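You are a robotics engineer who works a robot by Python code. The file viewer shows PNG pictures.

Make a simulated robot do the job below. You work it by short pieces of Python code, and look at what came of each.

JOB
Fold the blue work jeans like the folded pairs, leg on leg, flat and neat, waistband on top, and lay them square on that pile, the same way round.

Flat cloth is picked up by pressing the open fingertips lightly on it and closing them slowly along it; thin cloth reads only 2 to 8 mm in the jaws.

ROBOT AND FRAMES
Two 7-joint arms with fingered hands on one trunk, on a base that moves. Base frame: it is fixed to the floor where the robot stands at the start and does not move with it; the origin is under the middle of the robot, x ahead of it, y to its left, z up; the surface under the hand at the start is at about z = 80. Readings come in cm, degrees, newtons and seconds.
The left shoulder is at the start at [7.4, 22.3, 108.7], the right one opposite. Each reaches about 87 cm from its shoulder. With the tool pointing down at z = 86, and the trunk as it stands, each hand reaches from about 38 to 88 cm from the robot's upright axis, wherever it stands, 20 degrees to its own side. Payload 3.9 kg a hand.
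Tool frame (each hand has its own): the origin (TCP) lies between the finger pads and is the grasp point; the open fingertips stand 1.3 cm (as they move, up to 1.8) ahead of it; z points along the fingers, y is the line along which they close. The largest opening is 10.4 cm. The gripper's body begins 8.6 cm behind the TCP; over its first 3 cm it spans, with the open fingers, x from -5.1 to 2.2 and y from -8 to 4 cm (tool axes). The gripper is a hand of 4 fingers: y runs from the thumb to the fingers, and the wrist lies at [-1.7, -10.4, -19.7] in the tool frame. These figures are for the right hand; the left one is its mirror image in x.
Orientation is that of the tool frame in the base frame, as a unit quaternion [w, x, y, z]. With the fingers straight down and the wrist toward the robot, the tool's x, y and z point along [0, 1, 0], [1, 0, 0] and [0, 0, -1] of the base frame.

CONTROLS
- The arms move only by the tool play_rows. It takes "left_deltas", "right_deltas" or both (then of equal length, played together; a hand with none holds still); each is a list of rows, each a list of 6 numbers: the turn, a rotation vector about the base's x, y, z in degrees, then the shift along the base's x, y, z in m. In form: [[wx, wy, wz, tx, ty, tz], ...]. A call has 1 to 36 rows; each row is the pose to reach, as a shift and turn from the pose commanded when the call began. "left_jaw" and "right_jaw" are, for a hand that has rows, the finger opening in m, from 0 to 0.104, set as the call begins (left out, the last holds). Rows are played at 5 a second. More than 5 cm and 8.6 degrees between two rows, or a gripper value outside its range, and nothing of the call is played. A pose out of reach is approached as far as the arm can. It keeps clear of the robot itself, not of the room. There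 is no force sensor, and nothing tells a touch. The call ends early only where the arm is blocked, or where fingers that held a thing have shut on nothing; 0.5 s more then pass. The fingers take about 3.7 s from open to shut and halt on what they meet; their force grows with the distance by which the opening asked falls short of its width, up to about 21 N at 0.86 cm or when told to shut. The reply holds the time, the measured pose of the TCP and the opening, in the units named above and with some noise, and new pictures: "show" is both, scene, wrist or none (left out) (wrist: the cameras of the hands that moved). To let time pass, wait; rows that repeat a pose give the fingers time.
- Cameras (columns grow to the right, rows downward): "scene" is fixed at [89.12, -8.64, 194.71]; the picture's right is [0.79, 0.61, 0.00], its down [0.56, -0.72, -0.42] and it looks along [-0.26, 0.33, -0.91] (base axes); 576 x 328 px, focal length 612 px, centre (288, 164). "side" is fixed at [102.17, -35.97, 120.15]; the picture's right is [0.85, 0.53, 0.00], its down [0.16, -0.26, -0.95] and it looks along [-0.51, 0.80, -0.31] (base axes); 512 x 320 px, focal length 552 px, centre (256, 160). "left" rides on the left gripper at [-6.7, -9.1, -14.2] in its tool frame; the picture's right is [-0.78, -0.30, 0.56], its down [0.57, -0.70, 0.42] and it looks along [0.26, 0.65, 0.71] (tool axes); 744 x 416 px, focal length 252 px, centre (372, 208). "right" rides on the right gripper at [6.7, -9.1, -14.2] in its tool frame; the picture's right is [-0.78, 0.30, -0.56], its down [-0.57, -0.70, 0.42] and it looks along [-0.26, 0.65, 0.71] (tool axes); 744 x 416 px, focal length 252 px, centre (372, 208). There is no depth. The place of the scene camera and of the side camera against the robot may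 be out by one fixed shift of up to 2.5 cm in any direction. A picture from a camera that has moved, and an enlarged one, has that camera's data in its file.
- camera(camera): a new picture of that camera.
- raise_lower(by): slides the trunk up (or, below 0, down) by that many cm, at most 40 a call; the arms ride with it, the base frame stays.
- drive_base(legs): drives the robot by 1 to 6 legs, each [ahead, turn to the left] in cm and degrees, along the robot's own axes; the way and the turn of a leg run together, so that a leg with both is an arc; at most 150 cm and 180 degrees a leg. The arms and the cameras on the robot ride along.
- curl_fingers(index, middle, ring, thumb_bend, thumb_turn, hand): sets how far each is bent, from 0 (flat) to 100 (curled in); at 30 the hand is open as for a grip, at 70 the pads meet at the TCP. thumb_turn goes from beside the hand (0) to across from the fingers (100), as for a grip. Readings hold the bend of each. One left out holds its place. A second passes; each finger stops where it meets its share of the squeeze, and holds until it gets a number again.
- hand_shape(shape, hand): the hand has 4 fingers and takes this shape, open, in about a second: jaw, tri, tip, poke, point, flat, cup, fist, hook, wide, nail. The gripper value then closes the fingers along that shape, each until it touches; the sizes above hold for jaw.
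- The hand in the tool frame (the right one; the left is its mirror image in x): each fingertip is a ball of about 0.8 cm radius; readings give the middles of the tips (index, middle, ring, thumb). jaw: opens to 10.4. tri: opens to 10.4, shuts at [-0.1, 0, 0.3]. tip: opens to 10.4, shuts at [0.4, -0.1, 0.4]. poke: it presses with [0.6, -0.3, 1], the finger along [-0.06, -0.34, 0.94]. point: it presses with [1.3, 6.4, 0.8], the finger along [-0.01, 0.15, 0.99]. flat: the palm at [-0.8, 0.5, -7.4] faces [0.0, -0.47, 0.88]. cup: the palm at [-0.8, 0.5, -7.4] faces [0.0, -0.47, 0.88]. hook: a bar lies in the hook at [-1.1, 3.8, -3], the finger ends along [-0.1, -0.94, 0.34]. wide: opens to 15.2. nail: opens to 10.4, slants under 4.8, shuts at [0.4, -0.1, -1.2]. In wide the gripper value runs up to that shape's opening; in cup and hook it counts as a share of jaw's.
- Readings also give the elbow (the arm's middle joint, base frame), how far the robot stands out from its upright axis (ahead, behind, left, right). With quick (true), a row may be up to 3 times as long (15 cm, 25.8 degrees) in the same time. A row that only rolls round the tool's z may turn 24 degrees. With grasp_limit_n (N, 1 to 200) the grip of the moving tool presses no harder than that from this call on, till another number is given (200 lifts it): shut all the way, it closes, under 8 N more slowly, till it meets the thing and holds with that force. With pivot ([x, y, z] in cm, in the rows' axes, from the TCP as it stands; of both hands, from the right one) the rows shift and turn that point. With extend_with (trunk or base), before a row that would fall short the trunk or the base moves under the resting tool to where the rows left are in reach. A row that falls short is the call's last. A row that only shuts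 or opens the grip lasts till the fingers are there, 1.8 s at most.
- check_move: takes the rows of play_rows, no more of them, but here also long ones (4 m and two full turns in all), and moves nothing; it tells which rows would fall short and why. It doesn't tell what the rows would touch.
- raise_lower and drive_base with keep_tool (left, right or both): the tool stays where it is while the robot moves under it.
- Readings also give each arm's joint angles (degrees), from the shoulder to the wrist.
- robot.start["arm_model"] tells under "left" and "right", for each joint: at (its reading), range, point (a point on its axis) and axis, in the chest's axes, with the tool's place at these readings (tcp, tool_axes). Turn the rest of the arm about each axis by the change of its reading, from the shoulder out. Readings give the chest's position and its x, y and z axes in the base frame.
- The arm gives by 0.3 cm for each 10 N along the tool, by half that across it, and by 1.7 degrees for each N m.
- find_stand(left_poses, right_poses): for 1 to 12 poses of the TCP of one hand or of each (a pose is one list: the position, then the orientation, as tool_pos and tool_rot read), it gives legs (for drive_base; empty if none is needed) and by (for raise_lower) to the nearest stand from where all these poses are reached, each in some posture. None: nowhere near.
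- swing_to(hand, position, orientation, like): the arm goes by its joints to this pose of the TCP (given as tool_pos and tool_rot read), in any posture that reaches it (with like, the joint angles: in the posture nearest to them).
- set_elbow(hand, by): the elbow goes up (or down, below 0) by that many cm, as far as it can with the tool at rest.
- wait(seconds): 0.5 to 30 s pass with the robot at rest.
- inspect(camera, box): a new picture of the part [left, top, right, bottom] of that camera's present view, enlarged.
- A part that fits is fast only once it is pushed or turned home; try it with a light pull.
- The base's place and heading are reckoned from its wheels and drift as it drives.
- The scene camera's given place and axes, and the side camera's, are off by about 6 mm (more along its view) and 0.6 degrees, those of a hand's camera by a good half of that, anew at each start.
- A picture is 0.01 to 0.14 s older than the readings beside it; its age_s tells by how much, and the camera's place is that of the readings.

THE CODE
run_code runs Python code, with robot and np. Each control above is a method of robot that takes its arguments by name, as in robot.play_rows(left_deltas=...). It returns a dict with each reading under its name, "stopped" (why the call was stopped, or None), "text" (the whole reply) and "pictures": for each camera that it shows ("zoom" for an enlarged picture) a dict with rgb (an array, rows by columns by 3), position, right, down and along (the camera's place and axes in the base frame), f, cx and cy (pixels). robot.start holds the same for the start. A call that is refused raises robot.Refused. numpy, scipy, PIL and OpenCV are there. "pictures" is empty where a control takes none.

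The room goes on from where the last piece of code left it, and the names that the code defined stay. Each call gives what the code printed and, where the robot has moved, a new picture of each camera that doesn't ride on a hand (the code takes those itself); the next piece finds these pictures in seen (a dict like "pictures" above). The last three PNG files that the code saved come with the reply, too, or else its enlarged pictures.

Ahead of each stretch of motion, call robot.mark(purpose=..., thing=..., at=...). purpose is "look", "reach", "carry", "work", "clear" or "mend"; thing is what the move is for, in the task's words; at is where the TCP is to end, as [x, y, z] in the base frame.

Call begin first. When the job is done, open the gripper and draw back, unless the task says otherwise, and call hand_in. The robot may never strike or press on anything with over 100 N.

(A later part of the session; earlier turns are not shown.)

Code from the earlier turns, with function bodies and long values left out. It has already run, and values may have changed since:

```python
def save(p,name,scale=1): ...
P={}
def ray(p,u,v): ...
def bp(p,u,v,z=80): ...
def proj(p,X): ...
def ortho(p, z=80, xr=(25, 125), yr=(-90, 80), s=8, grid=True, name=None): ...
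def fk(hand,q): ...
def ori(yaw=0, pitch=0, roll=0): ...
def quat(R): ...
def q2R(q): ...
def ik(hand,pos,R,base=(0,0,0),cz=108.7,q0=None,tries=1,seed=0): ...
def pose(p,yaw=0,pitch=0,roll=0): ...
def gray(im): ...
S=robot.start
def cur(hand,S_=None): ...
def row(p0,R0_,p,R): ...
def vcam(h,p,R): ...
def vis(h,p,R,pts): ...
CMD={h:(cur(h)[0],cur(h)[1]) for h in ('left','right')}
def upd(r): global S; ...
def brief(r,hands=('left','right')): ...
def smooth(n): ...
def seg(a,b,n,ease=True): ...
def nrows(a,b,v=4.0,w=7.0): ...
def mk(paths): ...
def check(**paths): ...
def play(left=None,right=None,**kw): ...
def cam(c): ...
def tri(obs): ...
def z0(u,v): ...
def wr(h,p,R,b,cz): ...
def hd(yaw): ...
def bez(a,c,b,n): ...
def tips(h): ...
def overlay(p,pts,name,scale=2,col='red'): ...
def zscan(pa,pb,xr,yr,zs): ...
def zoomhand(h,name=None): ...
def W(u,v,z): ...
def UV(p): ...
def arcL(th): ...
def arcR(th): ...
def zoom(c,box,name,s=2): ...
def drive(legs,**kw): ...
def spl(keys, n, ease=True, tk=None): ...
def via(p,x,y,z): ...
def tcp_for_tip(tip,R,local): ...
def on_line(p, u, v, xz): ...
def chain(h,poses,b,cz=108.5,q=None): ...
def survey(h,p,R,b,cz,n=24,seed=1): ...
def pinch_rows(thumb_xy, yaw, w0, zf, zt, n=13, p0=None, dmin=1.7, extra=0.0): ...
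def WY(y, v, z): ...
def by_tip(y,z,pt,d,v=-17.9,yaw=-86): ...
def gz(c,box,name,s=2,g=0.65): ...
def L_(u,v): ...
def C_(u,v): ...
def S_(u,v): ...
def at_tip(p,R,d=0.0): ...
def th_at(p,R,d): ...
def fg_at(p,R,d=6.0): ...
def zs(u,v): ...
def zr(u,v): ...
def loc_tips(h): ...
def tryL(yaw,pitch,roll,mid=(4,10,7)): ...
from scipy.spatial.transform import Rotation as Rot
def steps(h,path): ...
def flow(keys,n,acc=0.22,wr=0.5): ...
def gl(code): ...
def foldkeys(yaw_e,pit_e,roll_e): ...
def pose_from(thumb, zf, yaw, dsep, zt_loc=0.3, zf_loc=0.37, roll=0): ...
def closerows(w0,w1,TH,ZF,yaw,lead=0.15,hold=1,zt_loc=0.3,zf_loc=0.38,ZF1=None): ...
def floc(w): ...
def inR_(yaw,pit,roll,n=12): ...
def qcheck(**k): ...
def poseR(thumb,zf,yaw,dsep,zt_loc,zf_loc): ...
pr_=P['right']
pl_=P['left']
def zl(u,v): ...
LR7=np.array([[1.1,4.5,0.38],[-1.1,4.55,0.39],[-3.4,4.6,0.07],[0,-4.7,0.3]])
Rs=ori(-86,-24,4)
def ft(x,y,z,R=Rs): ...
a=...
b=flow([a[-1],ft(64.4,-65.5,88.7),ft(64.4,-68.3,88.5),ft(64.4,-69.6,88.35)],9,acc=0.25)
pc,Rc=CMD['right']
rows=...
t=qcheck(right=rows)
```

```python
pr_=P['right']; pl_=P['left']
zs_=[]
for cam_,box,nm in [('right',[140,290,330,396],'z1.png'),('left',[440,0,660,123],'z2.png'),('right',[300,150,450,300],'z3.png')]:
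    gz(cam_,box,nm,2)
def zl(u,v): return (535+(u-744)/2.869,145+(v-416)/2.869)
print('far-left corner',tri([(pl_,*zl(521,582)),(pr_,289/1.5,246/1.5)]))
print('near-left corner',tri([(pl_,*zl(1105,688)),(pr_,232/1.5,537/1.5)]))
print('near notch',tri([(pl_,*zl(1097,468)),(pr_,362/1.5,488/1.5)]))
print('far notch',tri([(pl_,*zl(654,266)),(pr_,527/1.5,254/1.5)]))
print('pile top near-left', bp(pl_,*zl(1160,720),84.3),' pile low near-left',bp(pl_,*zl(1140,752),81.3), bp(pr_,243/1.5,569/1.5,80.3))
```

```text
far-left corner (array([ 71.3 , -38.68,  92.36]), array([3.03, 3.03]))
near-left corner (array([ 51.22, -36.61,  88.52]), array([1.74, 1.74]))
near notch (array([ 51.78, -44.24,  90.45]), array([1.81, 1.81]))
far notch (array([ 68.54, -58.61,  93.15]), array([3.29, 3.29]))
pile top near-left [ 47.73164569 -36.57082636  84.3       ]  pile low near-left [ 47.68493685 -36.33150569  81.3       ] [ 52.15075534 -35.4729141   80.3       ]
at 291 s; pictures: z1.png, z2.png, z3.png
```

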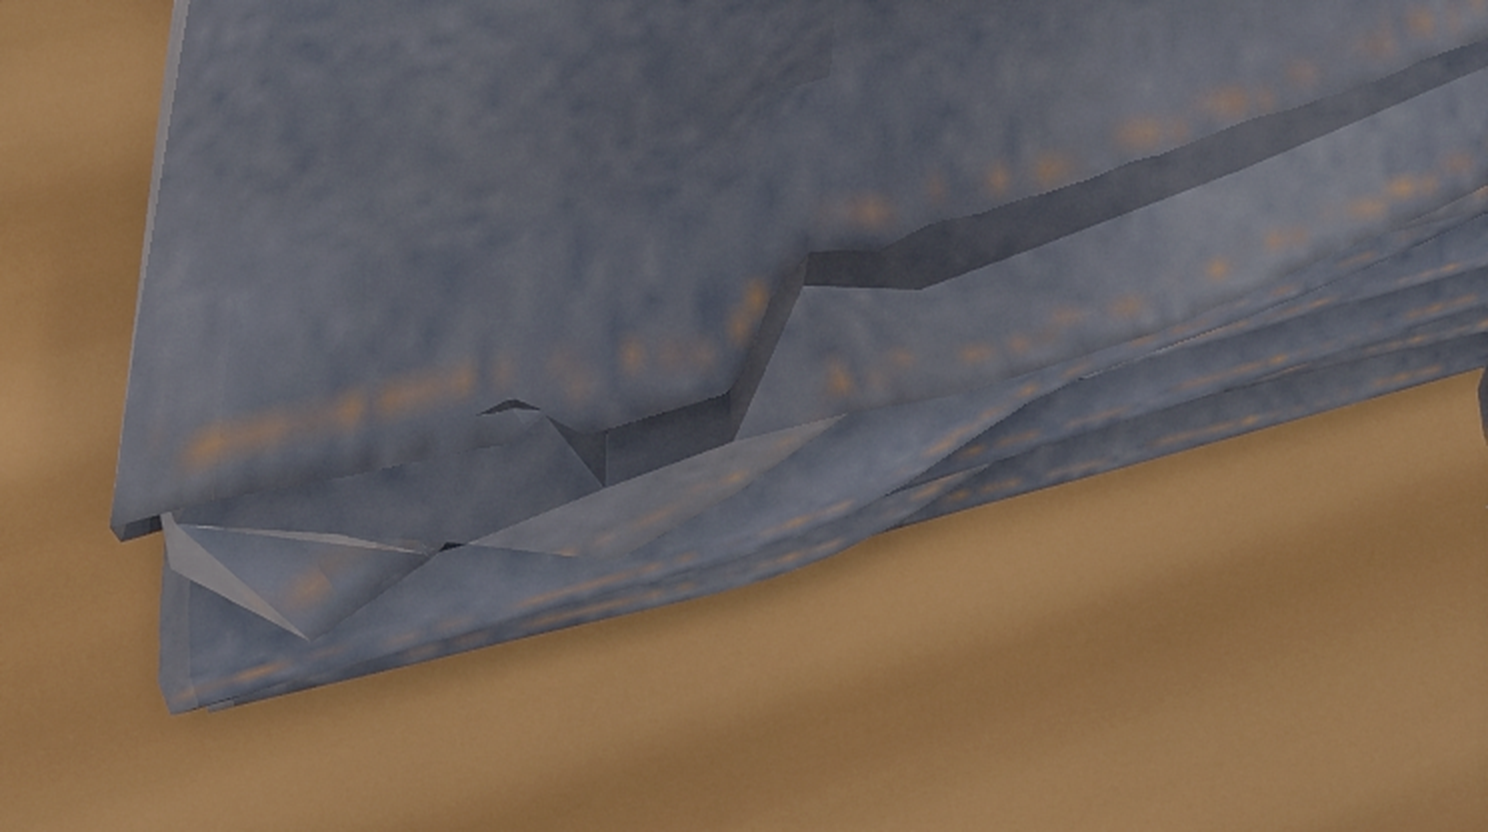

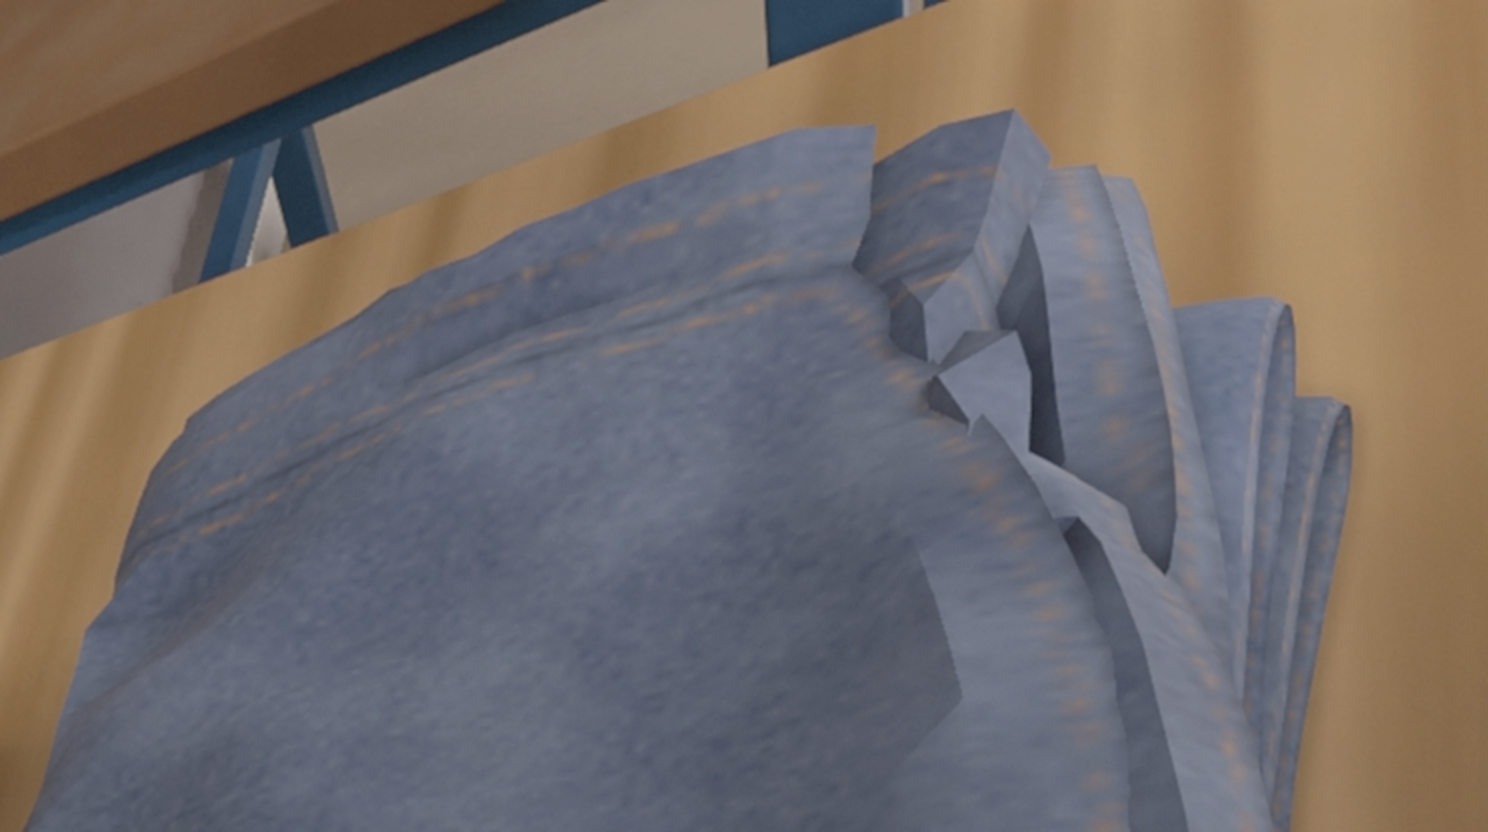

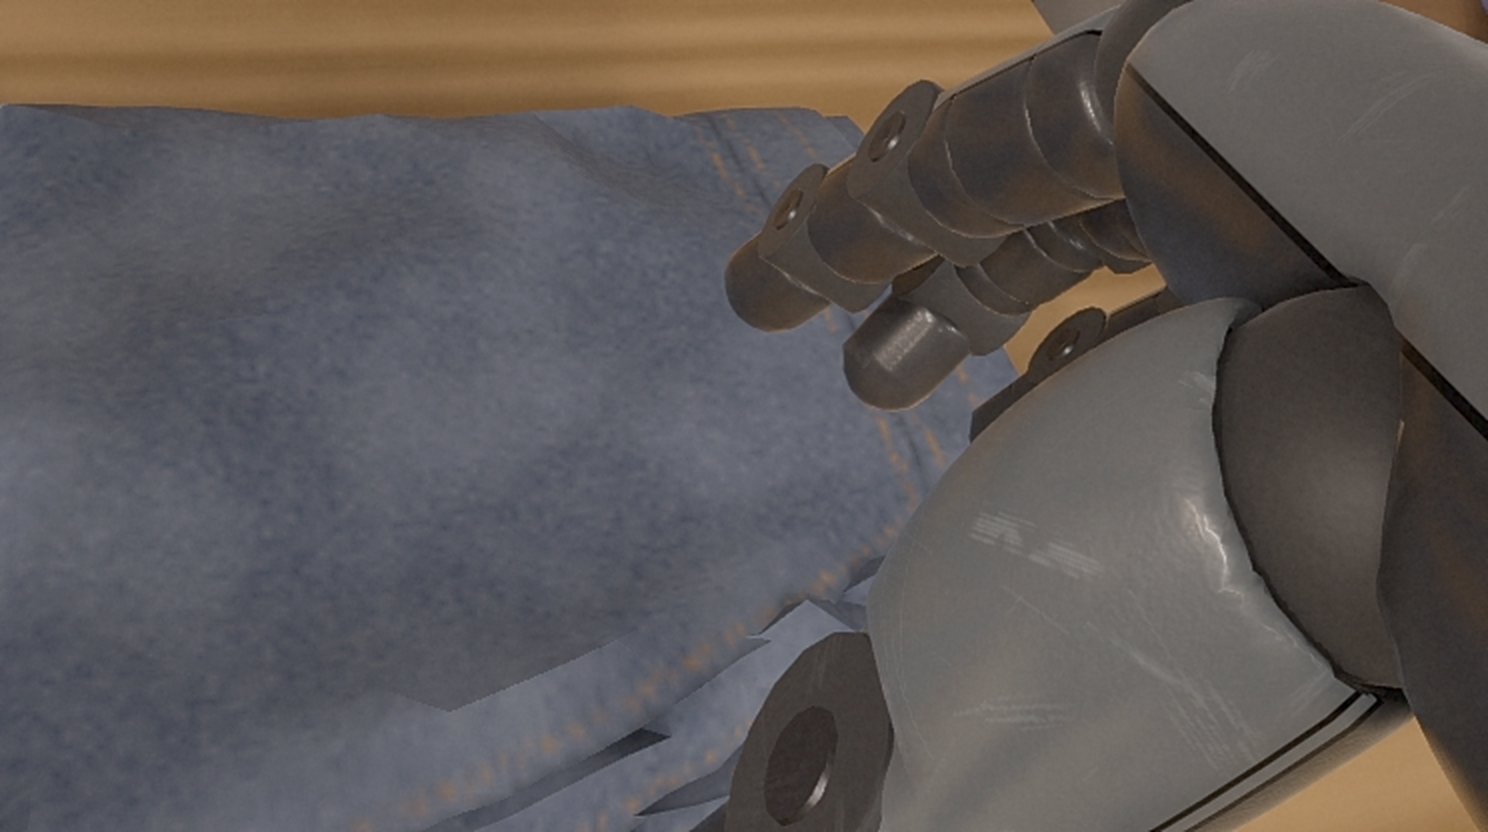

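```python
def zl(u,v): return (225.3+u/2.869,v/2.869)
print('far-left corner',tri([(pl_,*zl(521,582)),(pr_,289/1.5,246/1.5)]))
print('near-left corner',tri([(pl_,*zl(1105,688)),(pr_,232/1.5,537/1.5)]))
print('near notch',tri([(pl_,*zl(1097,468)),(pr_,362/1.5,488/1.5)]))
print('far notch',tri([(pl_,*zl(654,266)),(pr_,527/1.5,254/1.5)]))
print('inner leg tip',tri([(pl_,*zl(1181,631)),(pr_,140+308/7.83,290+638/7.85)]))
print('pile top near-left',tri([(pl_,*zl(1160,720)),(pr_,140+172/7.83,290+712/7.85)]))
print('ridge pt',tri([(pl_,440+960/6.764,695/6.764),(pr_,375+(450-744)/5.547,225+(710-416)/5.547)]))
print('far waist corner',tri([(pl_,440+188/6.764,418/6.764),(pr_,375+(850-744)/5.547,225+(117-416)/5.547)]))
print('far waist outer',tri([(pl_,440+150/6.764,475/6.764),(pr_,375+(810-744)/5.547,225+(108-416)/5.547)]))
```

```text
far-left corner (array([ 79.9 , -38.09,  87.66]), array([0.1, 0.1]))
near-left corner (array([ 53.2 , -36.34,  85.88]), array([0.21, 0.21]))
near notch (array([ 53.92, -44.75,  88.5 ]), array([0.04, 0.04]))
far notch (array([ 78.06, -63.71,  87.57]), array([0.01, 0.01]))
inner leg tip (array([ 51.27, -38.79,  86.39]), array([0.19, 0.19]))
pile top near-left (array([ 51.39, -36.35,  83.1 ]), array([0.17, 0.17]))
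ridge pt (array([ 57.11, -54.07,  89.27]), array([0.16, 0.16]))
far waist corner (array([ 77.47, -72.78,  87.2 ]), array([0.12, 0.12]))
far waist outer (array([ 78.81, -71.91,  86.28]), array([0.17, 0.17]))
at 291 s; pictures: none, as the robot has not moved
```

```python
left_old=P['left']
ok=False
for tgt,Rk in [((45,-46,108),ori(-35,0,-15)),((45,-46,108),ori(-42,0,-10)),((46,-46,108),ori(-45,-5,-10))]:
    rowsR=flow([CMD['right'],(np.array(tgt,float),Rk)],16,acc=0.3)
    rowsL=flow([CMD['left'],(np.array([63,-2,108.]),ori(-30,-2)),(np.array([61,14,107.]),ori(-20,-6))],16,acc=0.25)
    t=qcheck(right=rowsR,left=rowsL); print(t,steps('right',rowsR),steps('left',rowsL),[vis('right',*rowsR[-1],np.array([q_])) for q_ in [[52,-36,86],[77,-36,86],[78,-72,88],[56,-71,90],[65,-72,90]]])
    if 'every row' in t: ok=True; break
if ok:
    robot.mark(purpose='clear',thing='both hands away from the pile',at=list(map(float,tgt)))
    r=play(right=rowsR,left=rowsL,left_jaw=0.09)
    cam('right'); save(P['right'],'right.png',1.5)
    ortho(P['right'],z=88,xr=(42,88),yr=(-80,-25),s=16,name='o_right.png')
```

```text
left hand would fall short: row 15, 16 (row 15: joint 4, 6 at its end (1 is at the shoulder); short by 1.4 cm and 1.0 degrees; another posture of the arm reaches the last pose; with extend_with the robot looks for a place from which the rows are in reach) (np.float64(0.9716889661443665), np.float64(2.8846153846153917)) (np.float64(3.005900084610365), np.float64(2.091392661373568)) [np.float64(1.0), np.float64(1.0), np.float64(1.0), np.float64(0.0), np.float64(1.0)]
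left hand would fall short: row 15, 16 (row 15: joint 4, 6 at its end (1 is at the shoulder); short by 1.4 cm and 1.0 degrees; another posture of the arm reaches the last pose; with extend_with the robot looks for a place from which the rows are in reach) (np.float64(0.9716889661443684), np.float64(2.53743794565198)) (np.float64(3.005900084610365), np.float64(2.091392661373568)) [np.float64(1.0), np.float64(1.0), np.float64(1.0), np.float64(0.0), np.float64(1.0)]
left hand would fall short: row 15, 16 (row 15: joint 4, 6 at its end (1 is at the shoulder); short by 1.4 cm and 1.0 degrees; another posture of the arm reaches the last pose; with extend_with the robot looks for a place from which the rows are in reach) (np.float64(0.9251350681584011), np.float64(2.6234852124244177)) (np.float64(3.005900084610365), np.float64(2.091392661373568)) [np.float64(1.0), np.float64(1.0), np.float64(1.0), np.float64(0.0), np.float64(1.0)]
at 291 s; pictures: scene, side
```

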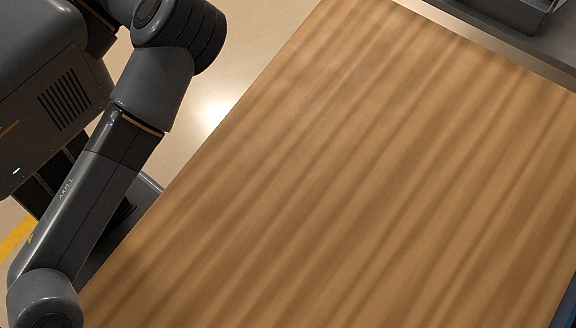

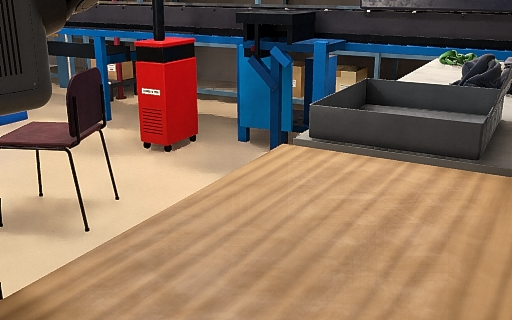

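```python
pts=np.array([[52,-36,86],[78,-37,87],[78,-72,88],[55,-71,89],[59,-72,91],[65,-72,90],[56,-62,89.]])
cands=[]
for x in (42,45):
  for y in (-48,-54,-58):
    for yaw in (-35,-45,-55):
      for pit in (-10,-20,0):
        for roll in (-25,-15,-5):
            Rk=ori(yaw,pit,roll); p_=np.array([x,y,107.])
            if vis('right',p_,Rk,pts)>0.99:
                cands.append((np.linalg.norm(p_-CMD['right'][0])+0.3*np.degrees(Rot.from_matrix(Rk@CMD['right'][1].T).magnitude()),x,y,yaw,pit,roll))
cands.sort(); print(len(cands),cands[:5])
rowsL=flow([CMD['left'],(np.array([65,4,105.]),ori(-35,-6))],14,acc=0.25)
ok=False
for _,x,y,yaw,pit,roll in cands[:6]:
    rowsR=flow([CMD['right'],(np.array([x,y,107.]),ori(yaw,pit,roll))],14,acc=0.3)
    t=qcheck(right=rowsR,left=rowsL); print(t[:150])
    if 'every row' in t: ok=True; break
if ok:
    robot.mark(purpose='clear',thing='both hands away from the pile',at=[float(x),float(y),107.])
    r=play(right=rowsR,left=rowsL,left_jaw=0.09)
    cam('right'); save(P['right'],'right.png',1.5)
    ortho(P['right'],z=88,xr=(42,88),yr=(-80,-25),s=16,name='o_right.png')
```

```text
10 [(np.float64(15.417340497417182), 45, -54, -45, 0, -5), (np.float64(15.808551091840258), 45, -54, -45, -10, -5), (np.float64(17.746950765959603), 42, -54, -35, 0, -5), (np.float64(18.315822035027246), 42, -54, -45, 0, -5), (np.float64(19.674256590910982), 45, -48, -55, 0, -5)]
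every row is in reach
t 294.1 stopped None base [18.24, 4.68, -2.3] chest [18.1, 4.59, 117.44]
  left [65.04, 4.07, 105.01] w 8.99 bend [35.0, 36.0, 36.0, 36.0, 98.0] q [126.3, 66.3, -111.8, 134.7, 83.3, -43.4, 64.4] elb [45.61, 40.72, 137.5]
  right [45.11, -53.95, 107.0] w 9.13 bend [35.0, 35.0, 35.0, 34.0, 98.0] q [-49.1, 58.8, 75.1, 118.0, -114.1, 89.3, -156.8] elb [7.39, -41.5, 111.51]
at 294 s; pictures: scene, side, right.png, o_right.png
```

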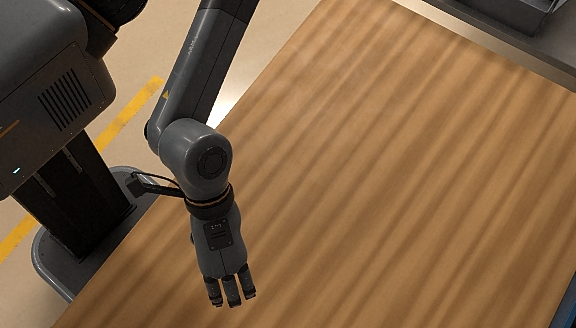

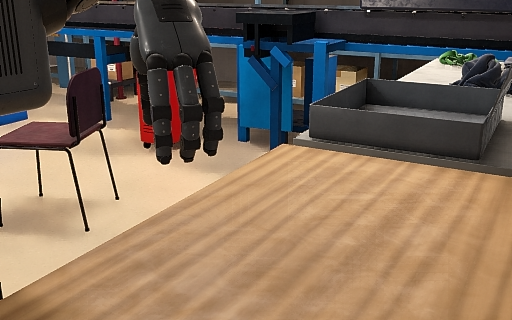

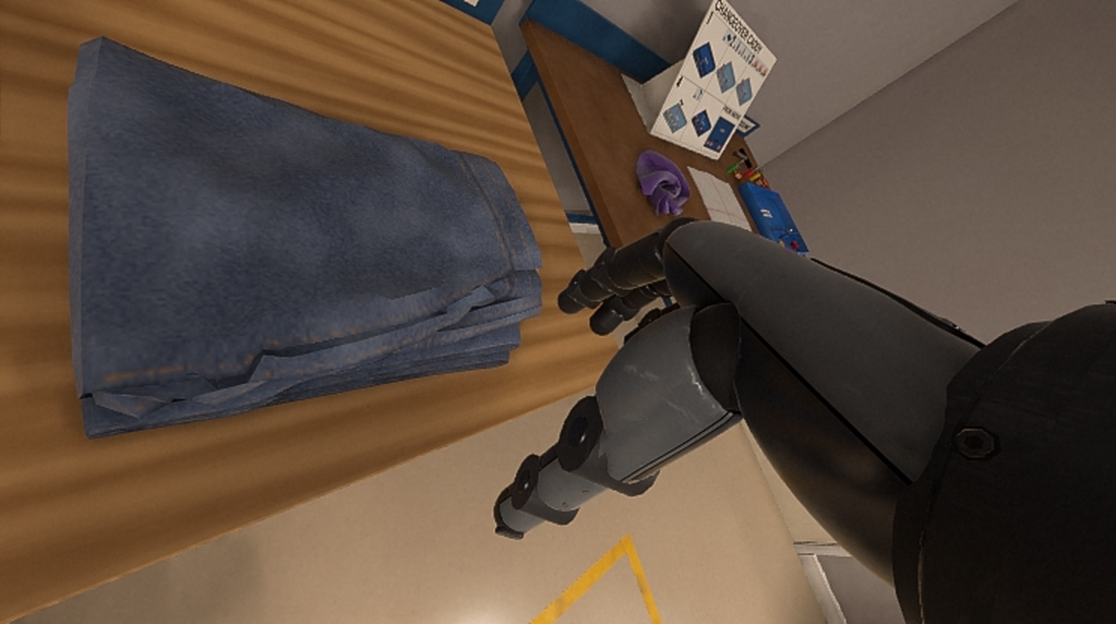

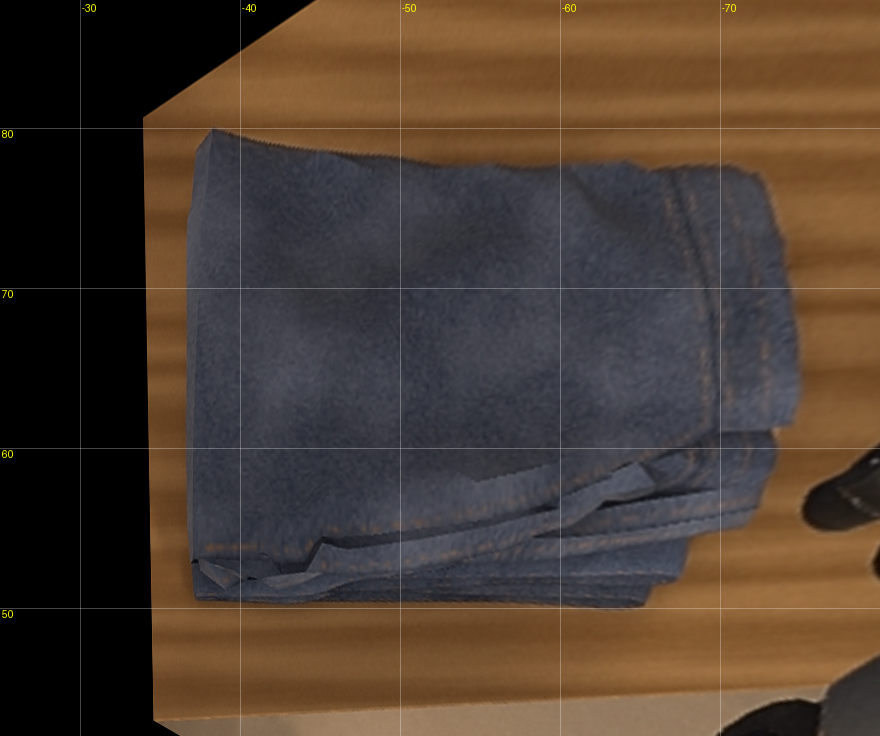

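```python
pr2=P['right']
gz('right',[200,90,400,260],'z1.png',2)
def zl2(u,v): return (440+u/6.764,v/6.764)
print('top tube near corner',tri([(left_old,*zl2(875,127)),(pr2,540/1.5,268/1.5)]))
print('knee near corner',tri([(left_old,*zl2(1133,180)),(pr2,537/1.5,316/1.5)]))
print('pile corner',tri([(left_old,*zl2(1285,302)),(pr2,520/1.5,345/1.5)]))
```

```text
top tube near corner (array([ 60.17, -72.  ,  89.87]), array([0.23, 0.23]))
knee near corner (array([ 55.47, -72.79,  85.94]), array([0.17, 0.17]))
pile corner (array([ 52.68, -71.05,  83.05]), array([0.29, 0.29]))
at 294 s; pictures: z1.png
```

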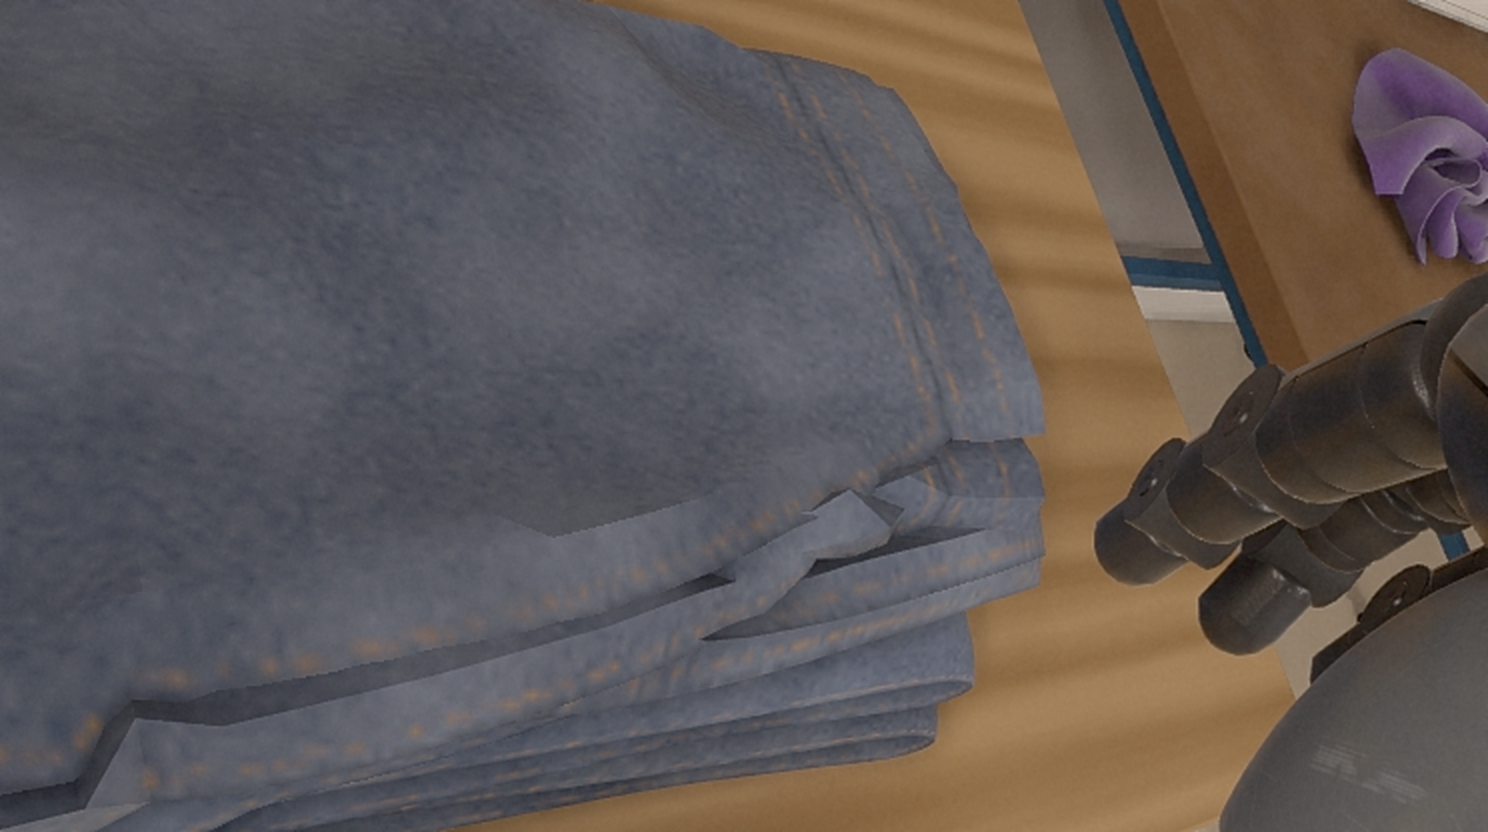

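Request:
hand_in()

```text
Handed in.
```

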